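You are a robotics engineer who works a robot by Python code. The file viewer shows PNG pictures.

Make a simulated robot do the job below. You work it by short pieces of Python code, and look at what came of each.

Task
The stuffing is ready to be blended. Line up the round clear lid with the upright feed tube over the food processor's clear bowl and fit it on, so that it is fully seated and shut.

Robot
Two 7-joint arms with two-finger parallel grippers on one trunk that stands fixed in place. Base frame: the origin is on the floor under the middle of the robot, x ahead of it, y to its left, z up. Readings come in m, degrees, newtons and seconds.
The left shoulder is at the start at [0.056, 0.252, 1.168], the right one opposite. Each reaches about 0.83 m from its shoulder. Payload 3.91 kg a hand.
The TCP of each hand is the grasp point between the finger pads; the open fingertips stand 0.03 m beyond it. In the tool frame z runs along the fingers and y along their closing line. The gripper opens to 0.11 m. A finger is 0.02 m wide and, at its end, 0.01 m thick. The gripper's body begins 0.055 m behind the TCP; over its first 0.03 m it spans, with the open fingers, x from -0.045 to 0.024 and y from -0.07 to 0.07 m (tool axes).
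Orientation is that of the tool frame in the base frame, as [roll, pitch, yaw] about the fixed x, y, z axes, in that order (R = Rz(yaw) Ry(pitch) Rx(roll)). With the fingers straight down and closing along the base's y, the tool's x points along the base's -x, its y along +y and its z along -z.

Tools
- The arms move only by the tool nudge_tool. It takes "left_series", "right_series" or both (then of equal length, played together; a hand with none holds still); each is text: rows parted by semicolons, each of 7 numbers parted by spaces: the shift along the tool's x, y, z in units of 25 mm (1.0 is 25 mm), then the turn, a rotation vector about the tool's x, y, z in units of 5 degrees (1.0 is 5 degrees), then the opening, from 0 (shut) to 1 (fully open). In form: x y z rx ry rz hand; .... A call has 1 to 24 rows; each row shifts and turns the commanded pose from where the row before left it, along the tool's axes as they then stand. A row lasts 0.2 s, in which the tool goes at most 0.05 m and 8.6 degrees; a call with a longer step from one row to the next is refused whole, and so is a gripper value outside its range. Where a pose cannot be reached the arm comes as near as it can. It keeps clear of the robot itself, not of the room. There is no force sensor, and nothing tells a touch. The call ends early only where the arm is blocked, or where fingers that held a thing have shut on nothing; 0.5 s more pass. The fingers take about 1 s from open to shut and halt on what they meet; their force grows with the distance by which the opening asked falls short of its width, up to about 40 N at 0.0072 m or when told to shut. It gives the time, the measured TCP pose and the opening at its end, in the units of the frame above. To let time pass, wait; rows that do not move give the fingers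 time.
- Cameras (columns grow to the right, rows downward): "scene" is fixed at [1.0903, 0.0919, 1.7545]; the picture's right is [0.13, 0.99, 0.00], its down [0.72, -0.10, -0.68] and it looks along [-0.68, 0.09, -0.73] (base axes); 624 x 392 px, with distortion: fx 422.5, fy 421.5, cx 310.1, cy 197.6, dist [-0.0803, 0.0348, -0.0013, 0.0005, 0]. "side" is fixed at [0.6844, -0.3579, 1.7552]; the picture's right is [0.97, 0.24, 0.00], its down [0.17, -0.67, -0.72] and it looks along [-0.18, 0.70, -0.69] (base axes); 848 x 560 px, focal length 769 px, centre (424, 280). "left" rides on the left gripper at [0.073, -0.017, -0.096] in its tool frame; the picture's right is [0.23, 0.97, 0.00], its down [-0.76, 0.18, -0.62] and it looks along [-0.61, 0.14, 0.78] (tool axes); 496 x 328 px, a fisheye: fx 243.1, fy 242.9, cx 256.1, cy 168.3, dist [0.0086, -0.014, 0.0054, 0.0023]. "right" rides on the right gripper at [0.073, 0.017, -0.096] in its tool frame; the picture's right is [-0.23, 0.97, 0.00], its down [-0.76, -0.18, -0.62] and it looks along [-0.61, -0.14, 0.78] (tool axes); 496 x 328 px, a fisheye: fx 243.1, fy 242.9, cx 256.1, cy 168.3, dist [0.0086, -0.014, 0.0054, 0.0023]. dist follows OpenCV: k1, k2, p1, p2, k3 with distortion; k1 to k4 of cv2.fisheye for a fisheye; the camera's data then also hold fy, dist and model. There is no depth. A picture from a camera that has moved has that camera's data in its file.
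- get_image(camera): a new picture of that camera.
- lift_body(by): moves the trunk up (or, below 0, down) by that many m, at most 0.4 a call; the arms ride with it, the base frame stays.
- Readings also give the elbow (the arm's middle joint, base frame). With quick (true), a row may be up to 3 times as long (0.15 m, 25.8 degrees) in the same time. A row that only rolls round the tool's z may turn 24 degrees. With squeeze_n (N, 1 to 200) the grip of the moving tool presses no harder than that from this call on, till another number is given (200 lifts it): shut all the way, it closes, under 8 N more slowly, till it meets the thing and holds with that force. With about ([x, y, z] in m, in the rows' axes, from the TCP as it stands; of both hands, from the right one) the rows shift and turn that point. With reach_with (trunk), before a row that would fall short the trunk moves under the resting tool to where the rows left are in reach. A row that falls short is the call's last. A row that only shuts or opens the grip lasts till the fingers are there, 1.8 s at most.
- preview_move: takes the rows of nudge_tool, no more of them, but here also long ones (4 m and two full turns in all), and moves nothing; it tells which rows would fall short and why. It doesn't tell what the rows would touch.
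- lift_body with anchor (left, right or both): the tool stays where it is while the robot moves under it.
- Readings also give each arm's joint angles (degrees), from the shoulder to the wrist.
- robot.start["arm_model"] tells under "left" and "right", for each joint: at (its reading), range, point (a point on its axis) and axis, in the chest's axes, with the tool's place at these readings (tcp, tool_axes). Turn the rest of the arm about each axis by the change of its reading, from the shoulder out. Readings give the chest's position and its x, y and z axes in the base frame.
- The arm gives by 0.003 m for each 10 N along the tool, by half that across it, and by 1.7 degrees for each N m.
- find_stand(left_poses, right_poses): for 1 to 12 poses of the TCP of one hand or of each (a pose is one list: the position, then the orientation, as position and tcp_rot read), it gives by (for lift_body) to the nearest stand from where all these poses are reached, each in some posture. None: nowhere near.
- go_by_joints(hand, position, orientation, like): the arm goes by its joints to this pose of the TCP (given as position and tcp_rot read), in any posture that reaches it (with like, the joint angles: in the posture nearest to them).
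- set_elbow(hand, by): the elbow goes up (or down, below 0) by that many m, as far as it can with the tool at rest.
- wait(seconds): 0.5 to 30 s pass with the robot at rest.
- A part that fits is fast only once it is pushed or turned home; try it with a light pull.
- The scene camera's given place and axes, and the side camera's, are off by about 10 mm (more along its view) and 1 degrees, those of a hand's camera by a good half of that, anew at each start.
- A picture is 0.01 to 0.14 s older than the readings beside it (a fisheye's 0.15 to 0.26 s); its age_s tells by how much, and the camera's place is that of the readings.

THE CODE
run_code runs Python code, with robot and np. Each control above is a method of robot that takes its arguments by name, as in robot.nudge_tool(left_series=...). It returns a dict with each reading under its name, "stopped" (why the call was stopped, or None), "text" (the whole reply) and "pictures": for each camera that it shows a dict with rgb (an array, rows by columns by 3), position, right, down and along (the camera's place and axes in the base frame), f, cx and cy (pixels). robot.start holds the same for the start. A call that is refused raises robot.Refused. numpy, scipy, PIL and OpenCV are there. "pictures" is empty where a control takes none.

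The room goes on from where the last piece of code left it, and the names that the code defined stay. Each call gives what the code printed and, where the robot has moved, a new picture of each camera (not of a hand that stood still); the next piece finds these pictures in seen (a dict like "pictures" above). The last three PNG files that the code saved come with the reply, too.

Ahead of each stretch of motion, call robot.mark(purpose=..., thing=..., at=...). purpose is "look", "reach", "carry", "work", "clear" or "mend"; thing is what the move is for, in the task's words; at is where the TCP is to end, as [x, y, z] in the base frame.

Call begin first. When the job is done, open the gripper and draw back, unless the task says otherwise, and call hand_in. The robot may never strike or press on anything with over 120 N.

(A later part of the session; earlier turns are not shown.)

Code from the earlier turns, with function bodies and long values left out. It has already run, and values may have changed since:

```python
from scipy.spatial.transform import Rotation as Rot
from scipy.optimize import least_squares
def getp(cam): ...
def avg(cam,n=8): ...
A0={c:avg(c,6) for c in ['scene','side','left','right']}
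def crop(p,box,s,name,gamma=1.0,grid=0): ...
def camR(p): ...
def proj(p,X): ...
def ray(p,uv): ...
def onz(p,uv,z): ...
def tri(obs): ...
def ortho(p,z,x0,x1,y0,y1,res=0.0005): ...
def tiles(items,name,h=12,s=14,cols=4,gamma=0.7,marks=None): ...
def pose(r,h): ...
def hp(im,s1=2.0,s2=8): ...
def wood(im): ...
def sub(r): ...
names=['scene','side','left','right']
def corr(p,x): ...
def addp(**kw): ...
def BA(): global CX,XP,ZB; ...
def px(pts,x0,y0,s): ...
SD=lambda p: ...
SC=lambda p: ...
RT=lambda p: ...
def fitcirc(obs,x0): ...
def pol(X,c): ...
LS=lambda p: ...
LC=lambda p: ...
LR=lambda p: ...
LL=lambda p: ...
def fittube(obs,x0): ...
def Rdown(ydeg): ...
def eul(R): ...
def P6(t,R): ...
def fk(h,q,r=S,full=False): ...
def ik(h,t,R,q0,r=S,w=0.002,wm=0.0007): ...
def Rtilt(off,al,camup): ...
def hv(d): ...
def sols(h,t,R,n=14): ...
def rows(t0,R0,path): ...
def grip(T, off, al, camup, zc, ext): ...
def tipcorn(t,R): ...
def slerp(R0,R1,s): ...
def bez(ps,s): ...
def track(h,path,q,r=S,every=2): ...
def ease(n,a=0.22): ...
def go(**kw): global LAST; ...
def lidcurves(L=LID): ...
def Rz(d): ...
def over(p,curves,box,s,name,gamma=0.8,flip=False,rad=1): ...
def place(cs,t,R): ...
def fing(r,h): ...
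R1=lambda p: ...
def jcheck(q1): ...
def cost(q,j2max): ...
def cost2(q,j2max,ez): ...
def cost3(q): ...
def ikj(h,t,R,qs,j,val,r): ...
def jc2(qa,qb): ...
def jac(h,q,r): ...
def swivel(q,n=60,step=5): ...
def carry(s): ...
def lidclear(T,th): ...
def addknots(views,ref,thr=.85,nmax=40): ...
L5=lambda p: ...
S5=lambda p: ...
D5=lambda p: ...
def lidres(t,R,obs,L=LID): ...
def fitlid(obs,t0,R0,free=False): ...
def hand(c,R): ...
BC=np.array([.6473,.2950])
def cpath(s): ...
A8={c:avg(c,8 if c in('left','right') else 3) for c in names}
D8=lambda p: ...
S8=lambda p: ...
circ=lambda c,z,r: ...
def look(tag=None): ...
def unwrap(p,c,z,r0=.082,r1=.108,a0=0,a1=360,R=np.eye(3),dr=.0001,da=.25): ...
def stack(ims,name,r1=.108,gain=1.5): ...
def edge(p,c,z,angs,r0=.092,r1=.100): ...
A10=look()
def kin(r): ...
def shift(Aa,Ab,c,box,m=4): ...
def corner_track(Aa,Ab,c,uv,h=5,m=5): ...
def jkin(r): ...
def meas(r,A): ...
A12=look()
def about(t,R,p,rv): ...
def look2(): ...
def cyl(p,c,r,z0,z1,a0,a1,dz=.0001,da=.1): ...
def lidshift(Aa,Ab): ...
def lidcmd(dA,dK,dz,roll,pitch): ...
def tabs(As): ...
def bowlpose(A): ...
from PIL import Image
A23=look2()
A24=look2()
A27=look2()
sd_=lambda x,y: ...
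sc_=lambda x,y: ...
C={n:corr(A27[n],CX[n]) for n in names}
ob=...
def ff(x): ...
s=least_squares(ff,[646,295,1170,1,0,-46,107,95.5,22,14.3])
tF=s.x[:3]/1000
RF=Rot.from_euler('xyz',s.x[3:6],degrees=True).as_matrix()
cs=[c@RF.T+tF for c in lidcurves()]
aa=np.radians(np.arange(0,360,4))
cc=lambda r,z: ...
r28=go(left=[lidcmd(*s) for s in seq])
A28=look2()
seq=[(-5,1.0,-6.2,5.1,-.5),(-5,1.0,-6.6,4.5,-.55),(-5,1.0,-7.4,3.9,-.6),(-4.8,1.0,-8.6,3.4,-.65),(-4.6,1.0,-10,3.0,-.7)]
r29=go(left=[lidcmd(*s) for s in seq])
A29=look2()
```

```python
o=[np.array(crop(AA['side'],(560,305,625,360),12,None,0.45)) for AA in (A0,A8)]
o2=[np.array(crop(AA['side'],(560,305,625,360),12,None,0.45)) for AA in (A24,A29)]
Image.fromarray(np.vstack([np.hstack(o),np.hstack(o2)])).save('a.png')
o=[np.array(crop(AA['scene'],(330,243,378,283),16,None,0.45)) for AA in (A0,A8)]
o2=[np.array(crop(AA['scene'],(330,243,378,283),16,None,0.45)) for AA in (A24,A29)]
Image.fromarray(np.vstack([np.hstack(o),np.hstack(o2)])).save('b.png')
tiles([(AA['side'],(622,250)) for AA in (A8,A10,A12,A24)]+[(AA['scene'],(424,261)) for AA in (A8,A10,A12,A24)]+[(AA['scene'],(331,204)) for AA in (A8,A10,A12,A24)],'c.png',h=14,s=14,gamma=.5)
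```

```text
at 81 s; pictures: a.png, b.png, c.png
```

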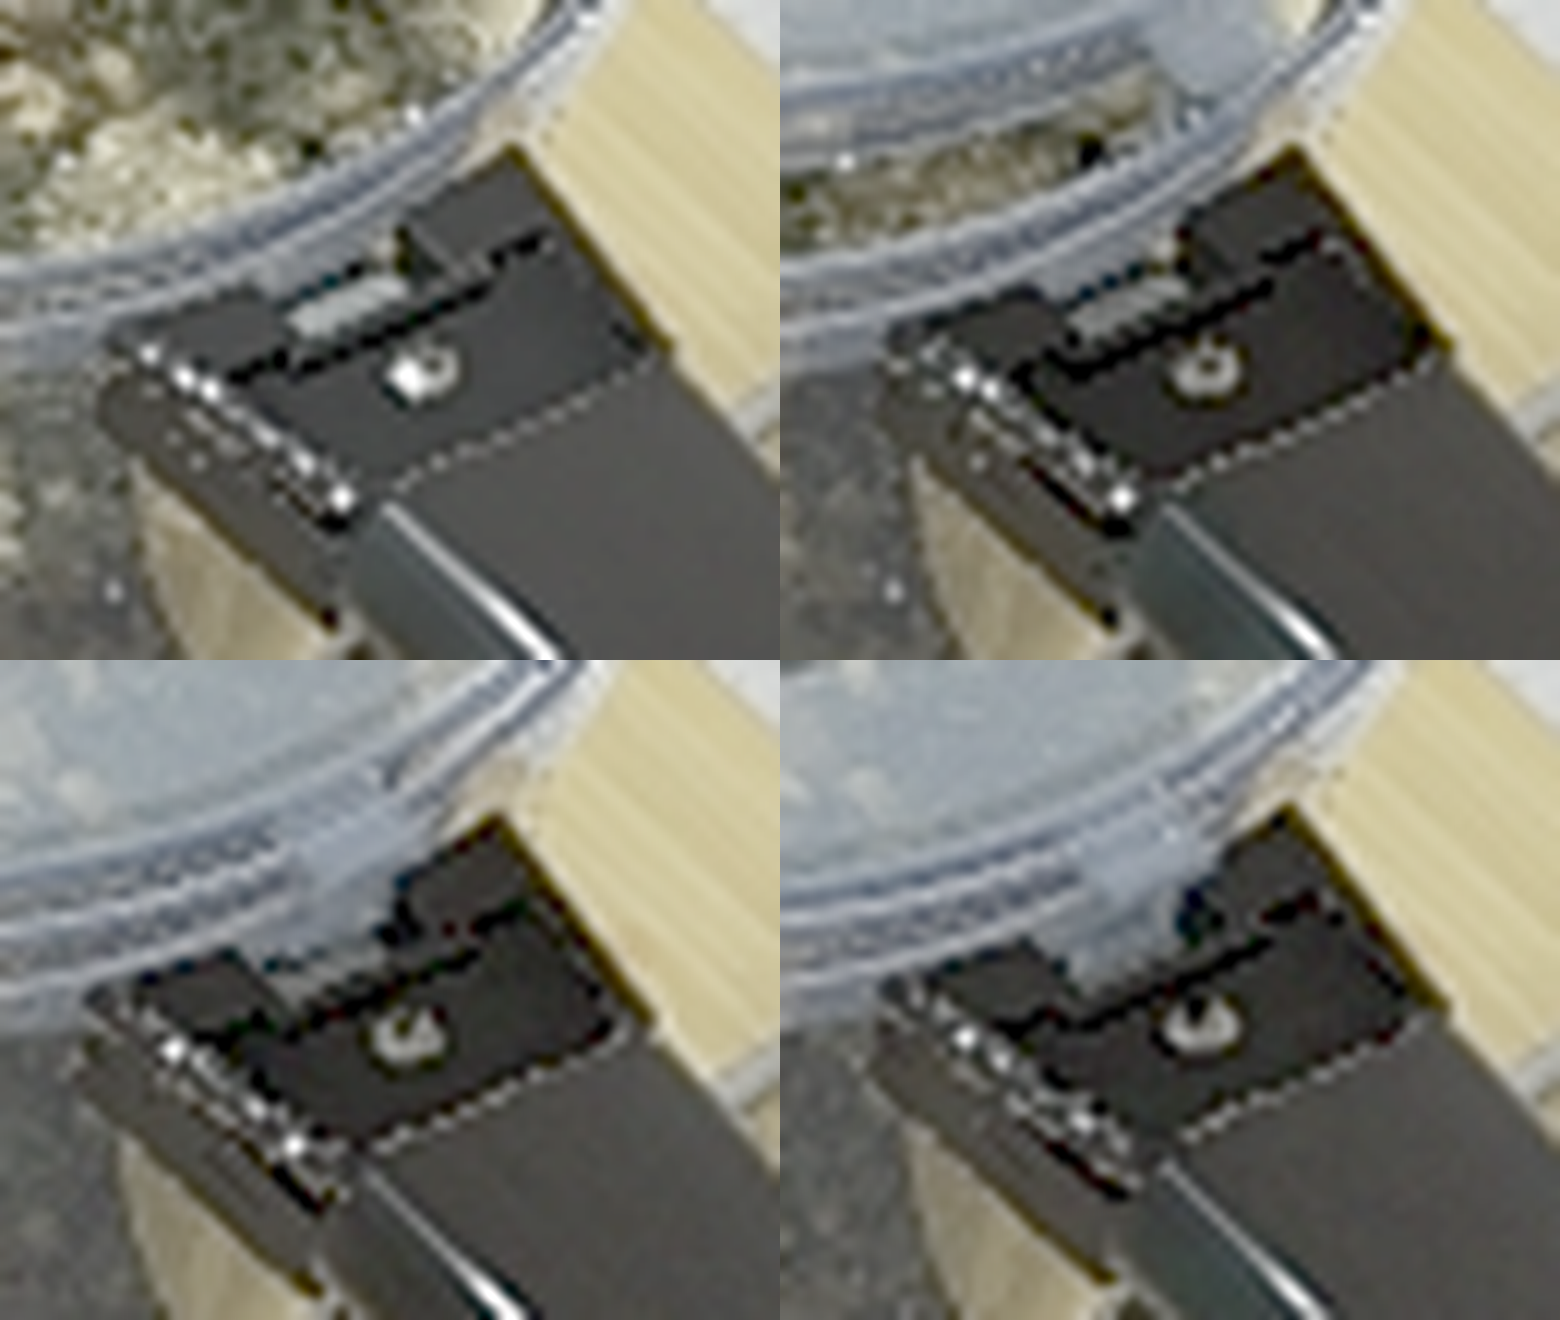

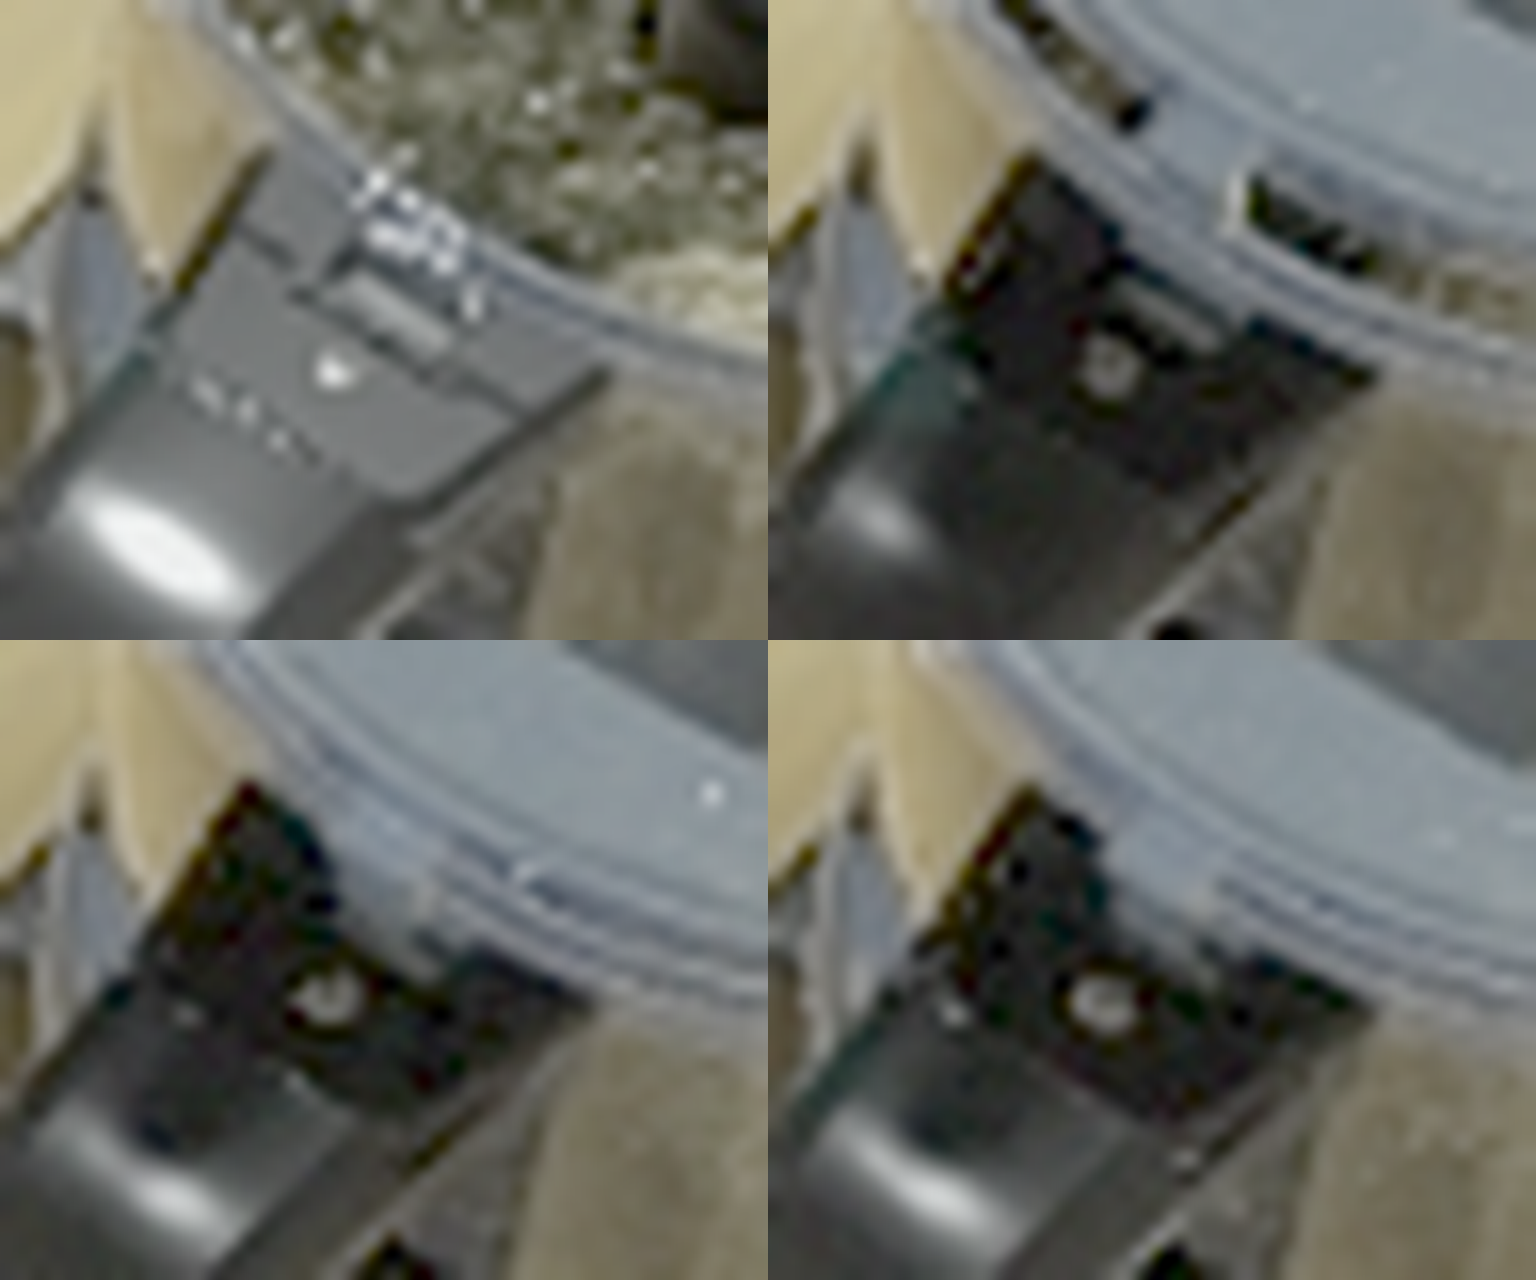

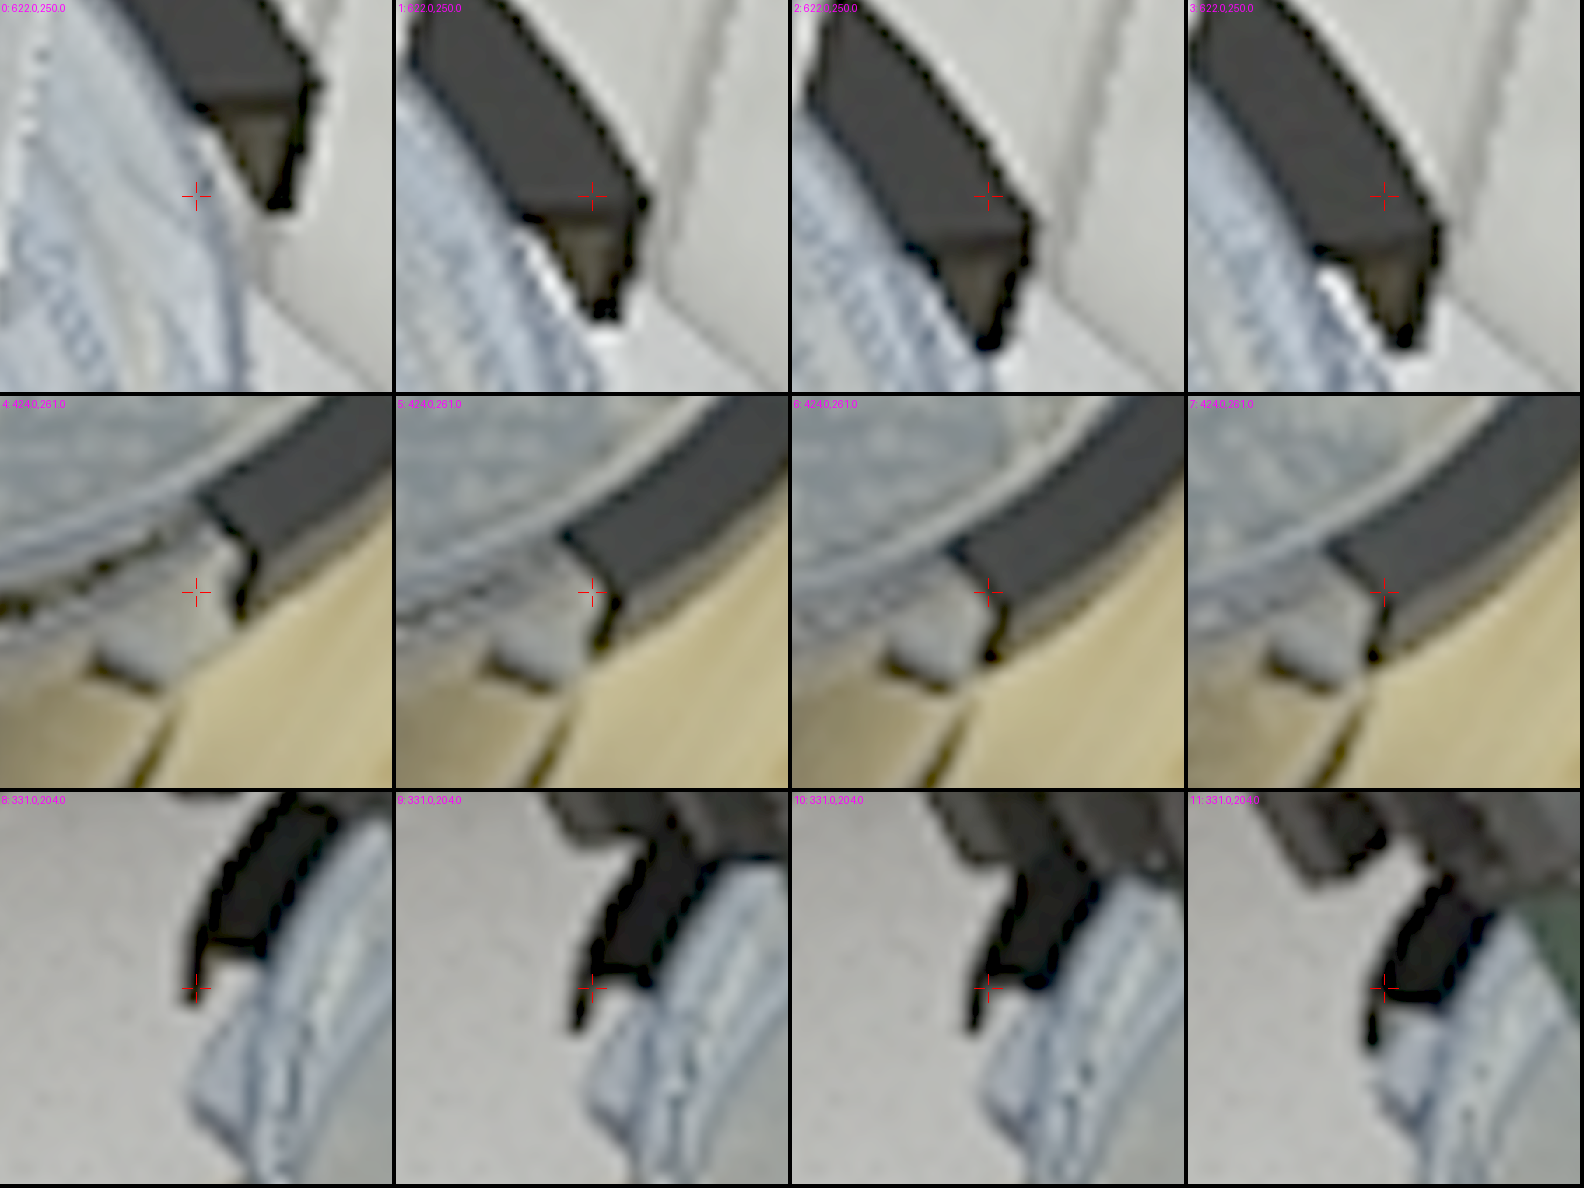

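```python
seq=[(-3.8,1.0,-7,3.6,-.7),(-3.2,1.0,-4.2,4.1,-.7),(-3,1.0,-2.2,4.3,-.7),(-3.2,1.0,-1.2,4.3,-.7),(-3.6,1.0,-1.1,4.2,-.7)]
robot.mark(purpose='mend',thing='round clear lid',at=[float(v) for v in lidcmd(*seq[-1])[0]])
r30=go(left=[lidcmd(*s) for s in seq])
A30=look2(); print(kin(r30),jkin(r30)); lidshift(A28,A30)
print('left cam tabB',shift(A8,A30,'left',(170,14,262,40),12))
for k_ in (22,23,24,25,26,27,28,29,30):
    AA=globals()['A%d'%k_]; r_=globals()['r%d'%k_]; C={n:corr(AA[n],CX[n]) for n in names}; zz=(jkin(r_)[0][2]+kin(r_)[0][2])/2-.0012
    e1=edge(C['side'],BC,zz,[175,185,355,4]); e2=edge(C['scene'],BC,zz,[75,82,254,262])
    print(k_,'x',round((e1[355]+e1[4]-e1[175]-e1[185])/4+.45,2),'78',round((e2[75]+e2[82]-e2[254]-e2[262])/4,2),bowlpose(AA))
tabs([A23,A28,A30])
```

```text
time: 82.3
left_position: [0.6689, 0.252, 1.2408]
left_tcp_rot: [178.4, -39.1, 44.9]
left_gripper_width: 0.0518
left_joint angles: [149.9, 19.8, -116.5, 64.1, -93.0, 87.4, 81.3]
left_elbow: [0.3227, 0.3421, 1.3498]
right_position: [0.5139, -0.1293, 1.1923]
right_tcp_rot: [179.7, 55.2, -64.8]
right_gripper_width: 0.1084
right_joint angles: [110.0, 34.1, -58.4, 75.9, 132.3, -96.0, -60.2]
right_elbow: [0.3499, -0.4166, 1.1637]
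left joints allow a turn about the tool's z of: [250.0, -90.0]
trunk travel left (down, up): [-0.429, 0.086]
chest position: [0.0372, -0.0013, 1.175]
chest axes: [[0.9156, 0.0001, -0.402], [0.0, 1.0, 0.0002], [0.402, -0.0002, 0.9156]]
left err mm [-1.4295 -2.8293 -1.183 ] deg [-0.2343  0.0412  0.2297]
right err mm [-0.2588  1.1214  0.3521] deg [0.1083 0.2403 0.446 ]
(array([0.6485, 0.2948, 1.1707]), array([  4.01,  -0.84, -45.99])) (array([0.6484, 0.2954, 1.1728]), array([  4.06,  -0.78, -45.99]))
tabA (0.74, -0.74) tabB (0.49, 0.19) tube (0.45, -2.26) handle (1.02, -0.31) base (0.01, -0.03)
left cam tabB (0.17, 5.9)
22 x -0.38 78 -0.1 (array([-0.96, -0.37, -0.56]), 0.44, 'wall px', np.float64(0.42), np.float64(0.42))
23 x -0.32 78 -0.05 (array([-0.77, -0.46, -0.53]), 0.42, 'wall px', np.float64(0.46), np.float64(0.43))
24 x -0.68 78 -0.9 (array([-0.78, -0.47, -0.55]), 0.42, 'wall px', np.float64(0.23), np.float64(-0.99))
25 x -0.82 78 0.43 (array([-0.81, -0.52, -0.54]), 0.15, 'wall px', np.float64(0.86), np.float64(-1.21))
26 x -0.35 78 0.65 (array([-0.56, -0.2 , -0.54]), 0.39, 'wall px', np.float64(0.89), np.float64(-0.37))
27 x -0.58 78 0.45 (array([-0.65, -0.48, -0.44]), 0.25, 'wall px', np.float64(0.86), np.float64(-0.47))
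28 x -0.57 78 0.45 (array([-0.57, -0.49, -0.47]), 0.26, 'wall px', np.float64(0.85), np.float64(-0.53))
29 x -0.15 78 -0.03 (array([-0.41,  0.27, -0.26]), 0.22, 'wall px', np.float64(-0.08), np.float64(0.18))
30 x -0.1 78 -0.45 (array([-0.02, -0.28, -0.08]), 0.27, 'wall px', np.float64(-0.01), np.float64(-0.32))
at 84 s; pictures: scene, side, a.png, b.png, c.png
```

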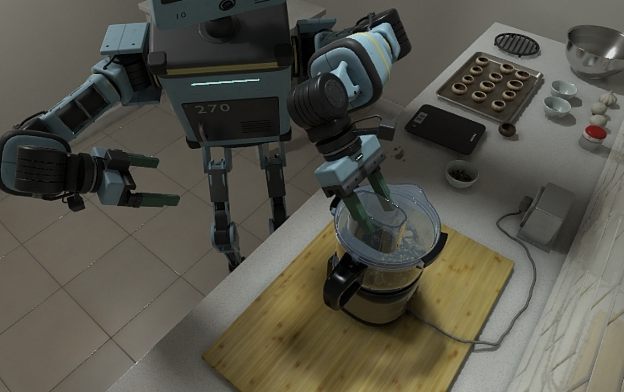

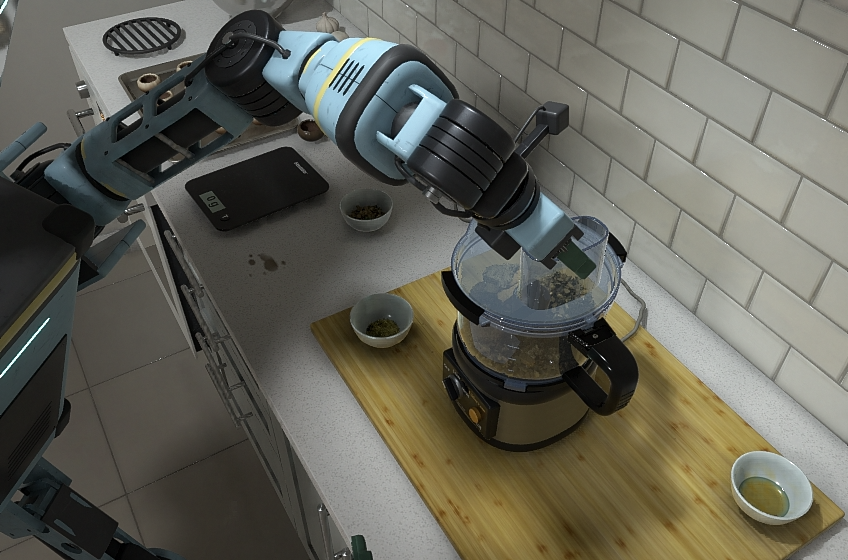

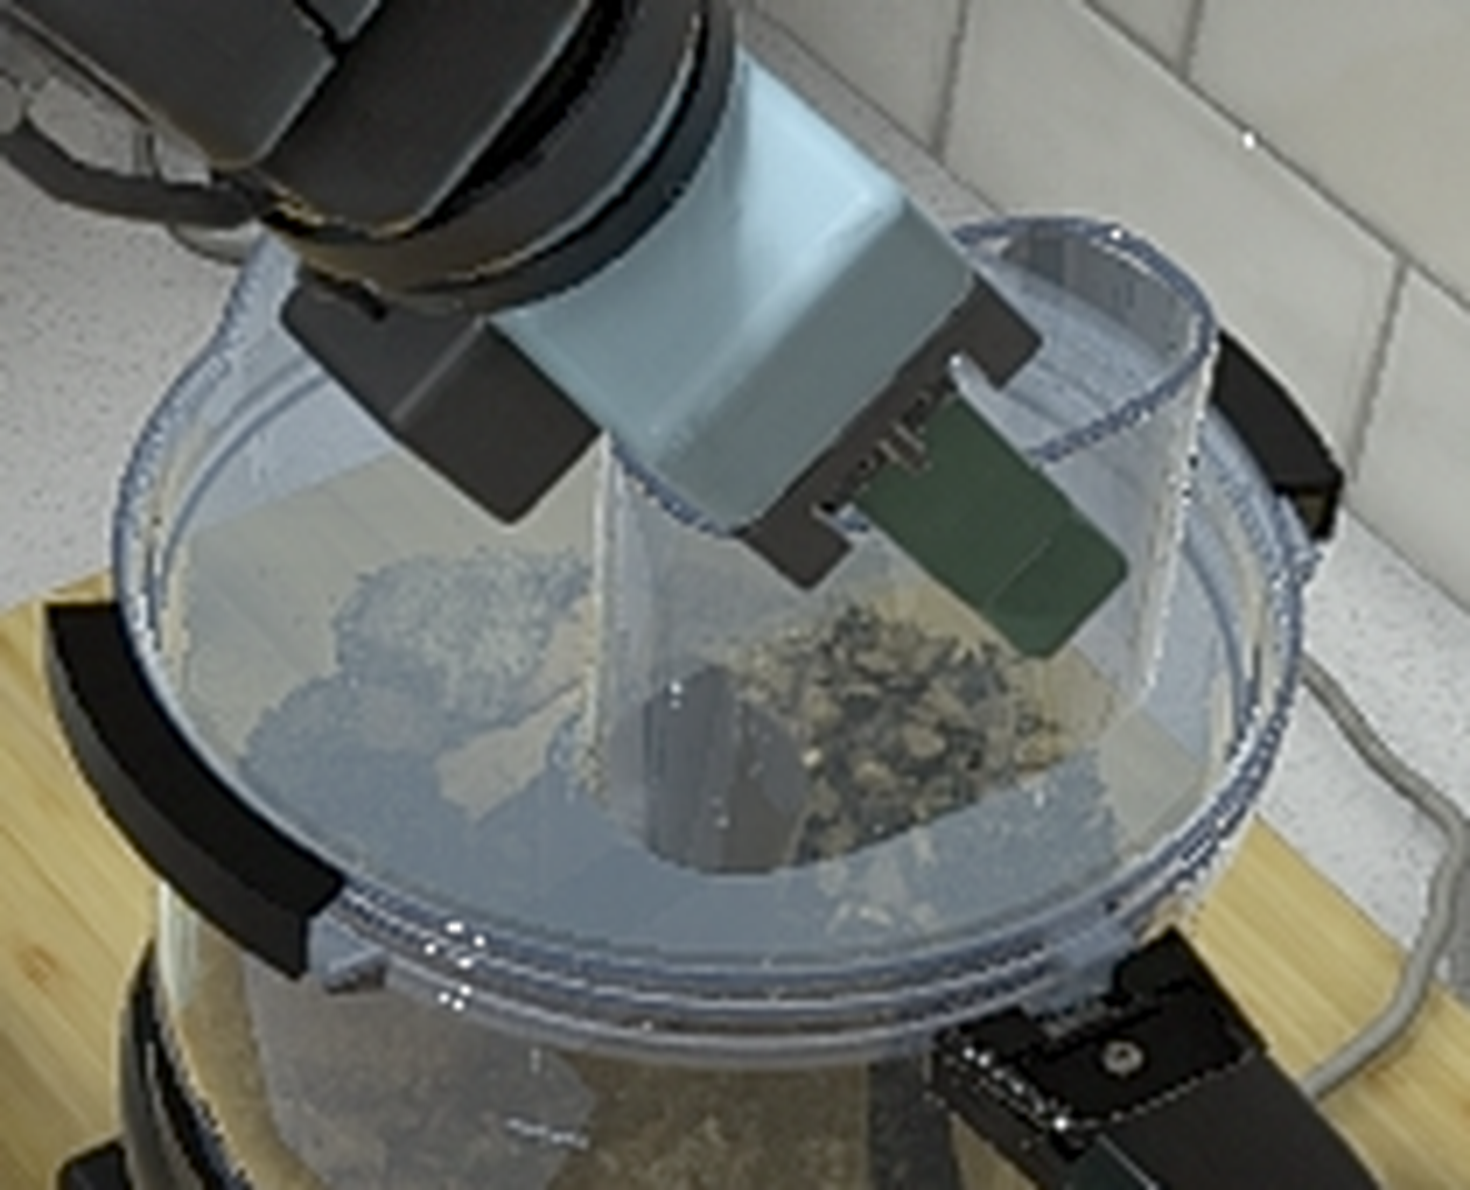

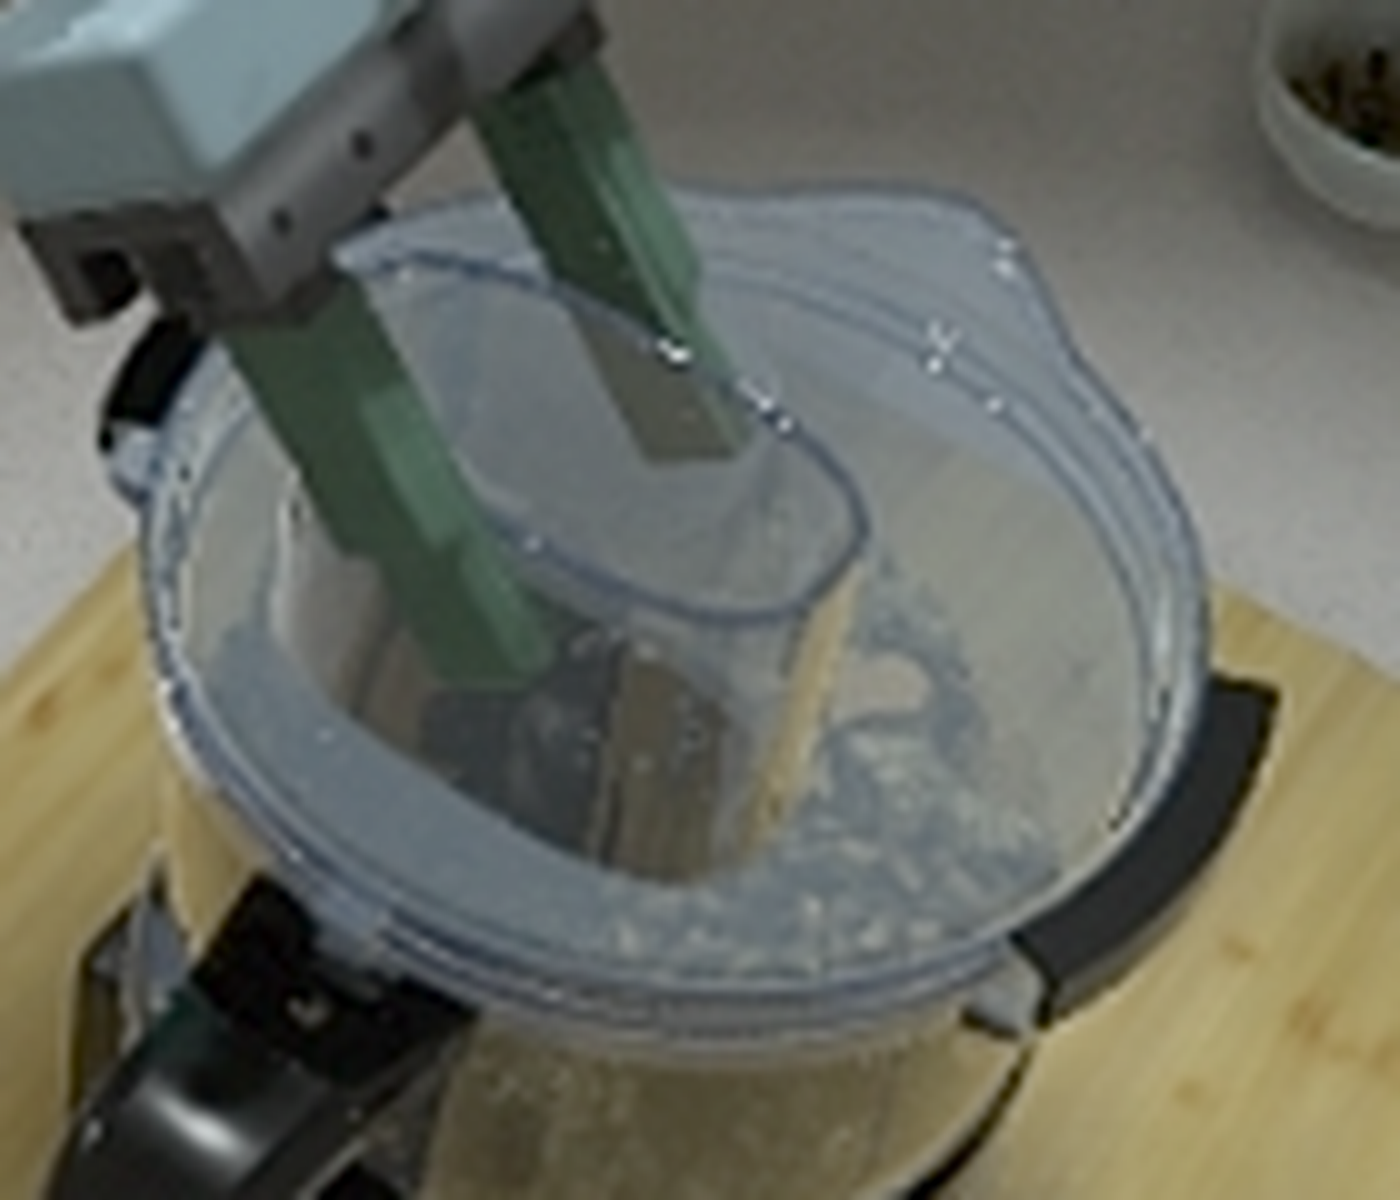

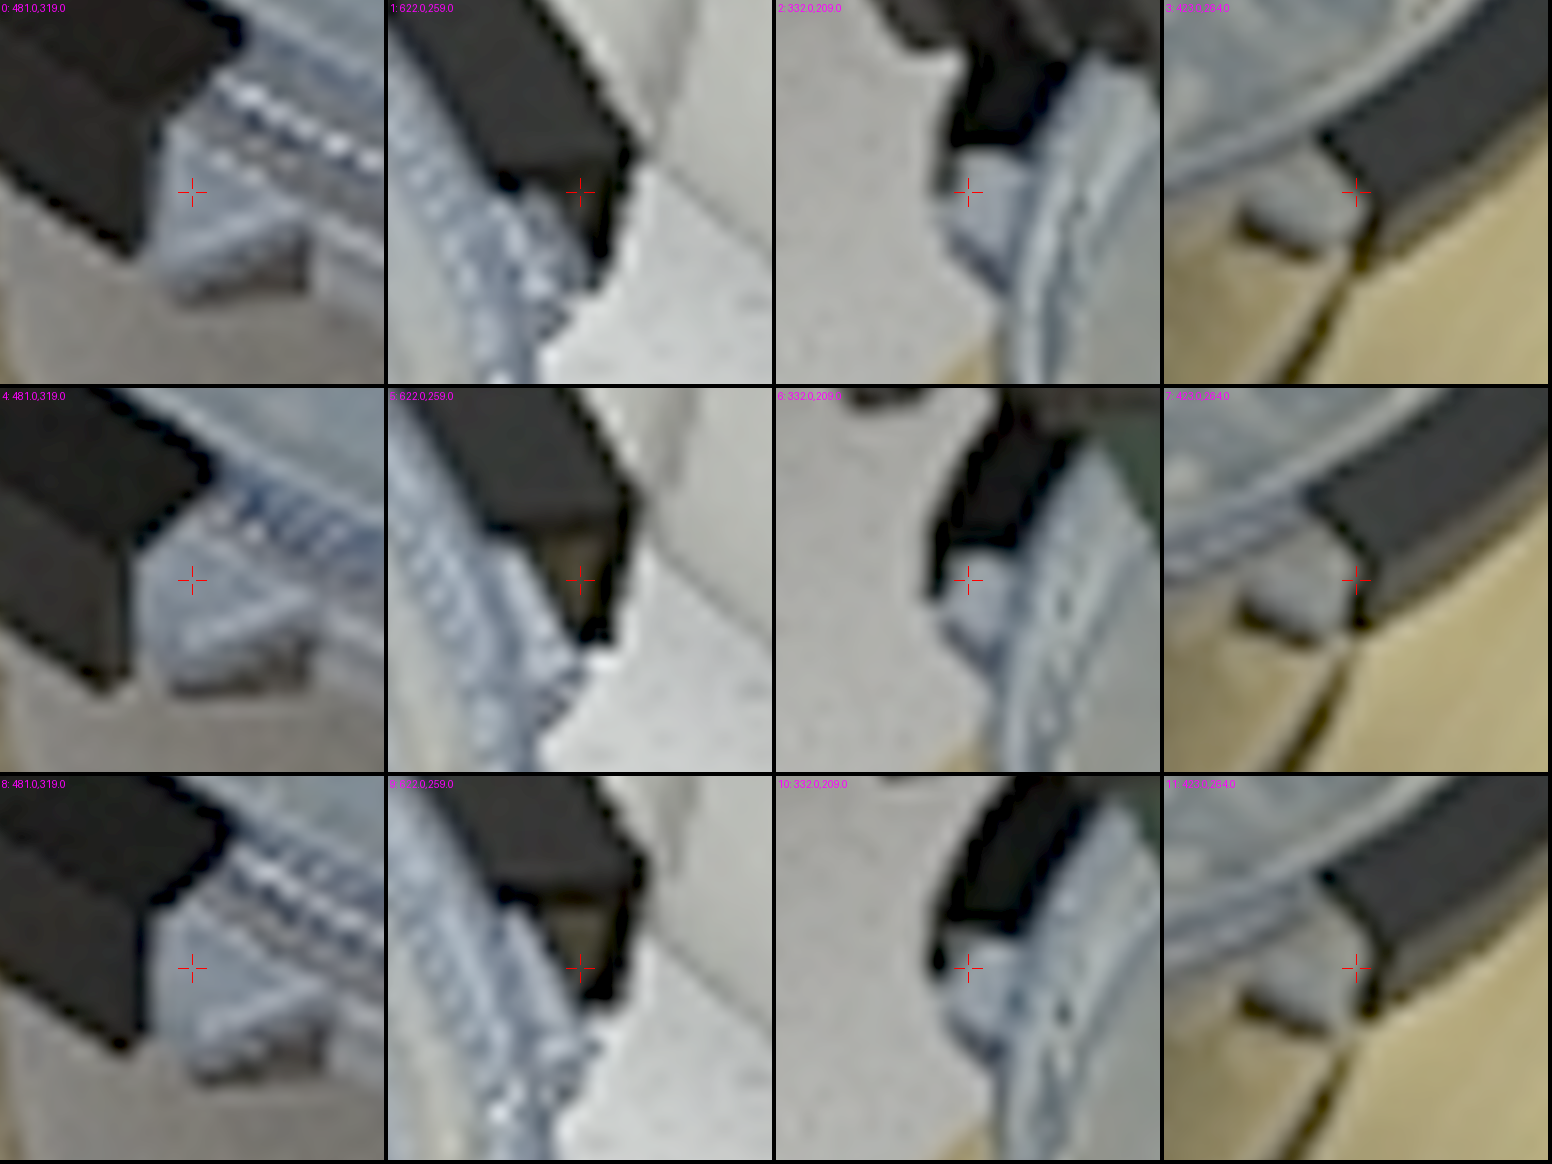

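```python
seq=[(-3.7,1.0,-2.2,3.9,-.75),(-3.8,1.0,-3.3,3.5,-.85),(-3.8,1.0,-4.4,3.2,-.95),(-3.8,1.0,-5.4,3.0,-1.0)]
robot.mark(purpose='work',thing='round clear lid',at=[float(v) for v in lidcmd(*seq[-1])[0]])
def status(r_,AA,ref):
    print(kin(r_),jkin(r_)); lidshift(ref,AA); print('left cam tabB',shift(A8,AA,'left',(170,14,262,40),12),'bowl',bowlpose(AA)[0])
r31=go(left=[lidcmd(*s) for s in seq])
A31=look2(); status(r31,A31,A30)
tabs([A23,A30,A31])
```

```text
time: 85.5
left_position: [0.6681, 0.2536, 1.2401]
left_tcp_rot: [179.0, -39.0, 44.7]
left_gripper_width: 0.0518
left_joint angles: [149.6, 19.5, -116.5, 63.3, -92.9, 87.6, 80.8]
left_elbow: [0.3254, 0.3386, 1.3476]
right_position: [0.5134, -0.1298, 1.1919]
right_tcp_rot: [179.7, 55.2, -64.8]
right_gripper_width: 0.1084
right_joint angles: [109.9, 34.1, -58.4, 75.8, 132.3, -95.9, -60.2]
right_elbow: [0.3499, -0.4166, 1.1637]
left joints allow a turn about the tool's z of: [250.0, -90.0]
trunk travel left (down, up): [-0.429, 0.086]
chest position: [0.0374, -0.0004, 1.1753]
chest axes: [[0.9159, 0.0002, -0.4013], [0.0, 1.0, 0.0006], [0.4013, -0.0006, 0.9159]]
left err mm [-3.3189 -2.884   1.897 ] deg [ 1.0758 -0.2154  0.4228]
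right err mm [-0.7588  0.6214 -0.0479] deg [0.1083 0.2403 0.446 ]
(array([0.6471, 0.2967, 1.1704]), array([  3.9 ,  -0.37, -45.81])) (array([0.6492, 0.2962, 1.172 ]), array([  3.85,  -0.46, -45.85]))
tabA (0.15, -0.19) tabB (0.07, 0.06) tube (0.97, 0.81) handle (0.29, -0.19) base (-0.0, -0.0)
left cam tabB (0.2, 5.92) bowl [ 0.18 -0.16 -0.08]
at 87 s; pictures: scene, side, a.png, b.png, c.png
```

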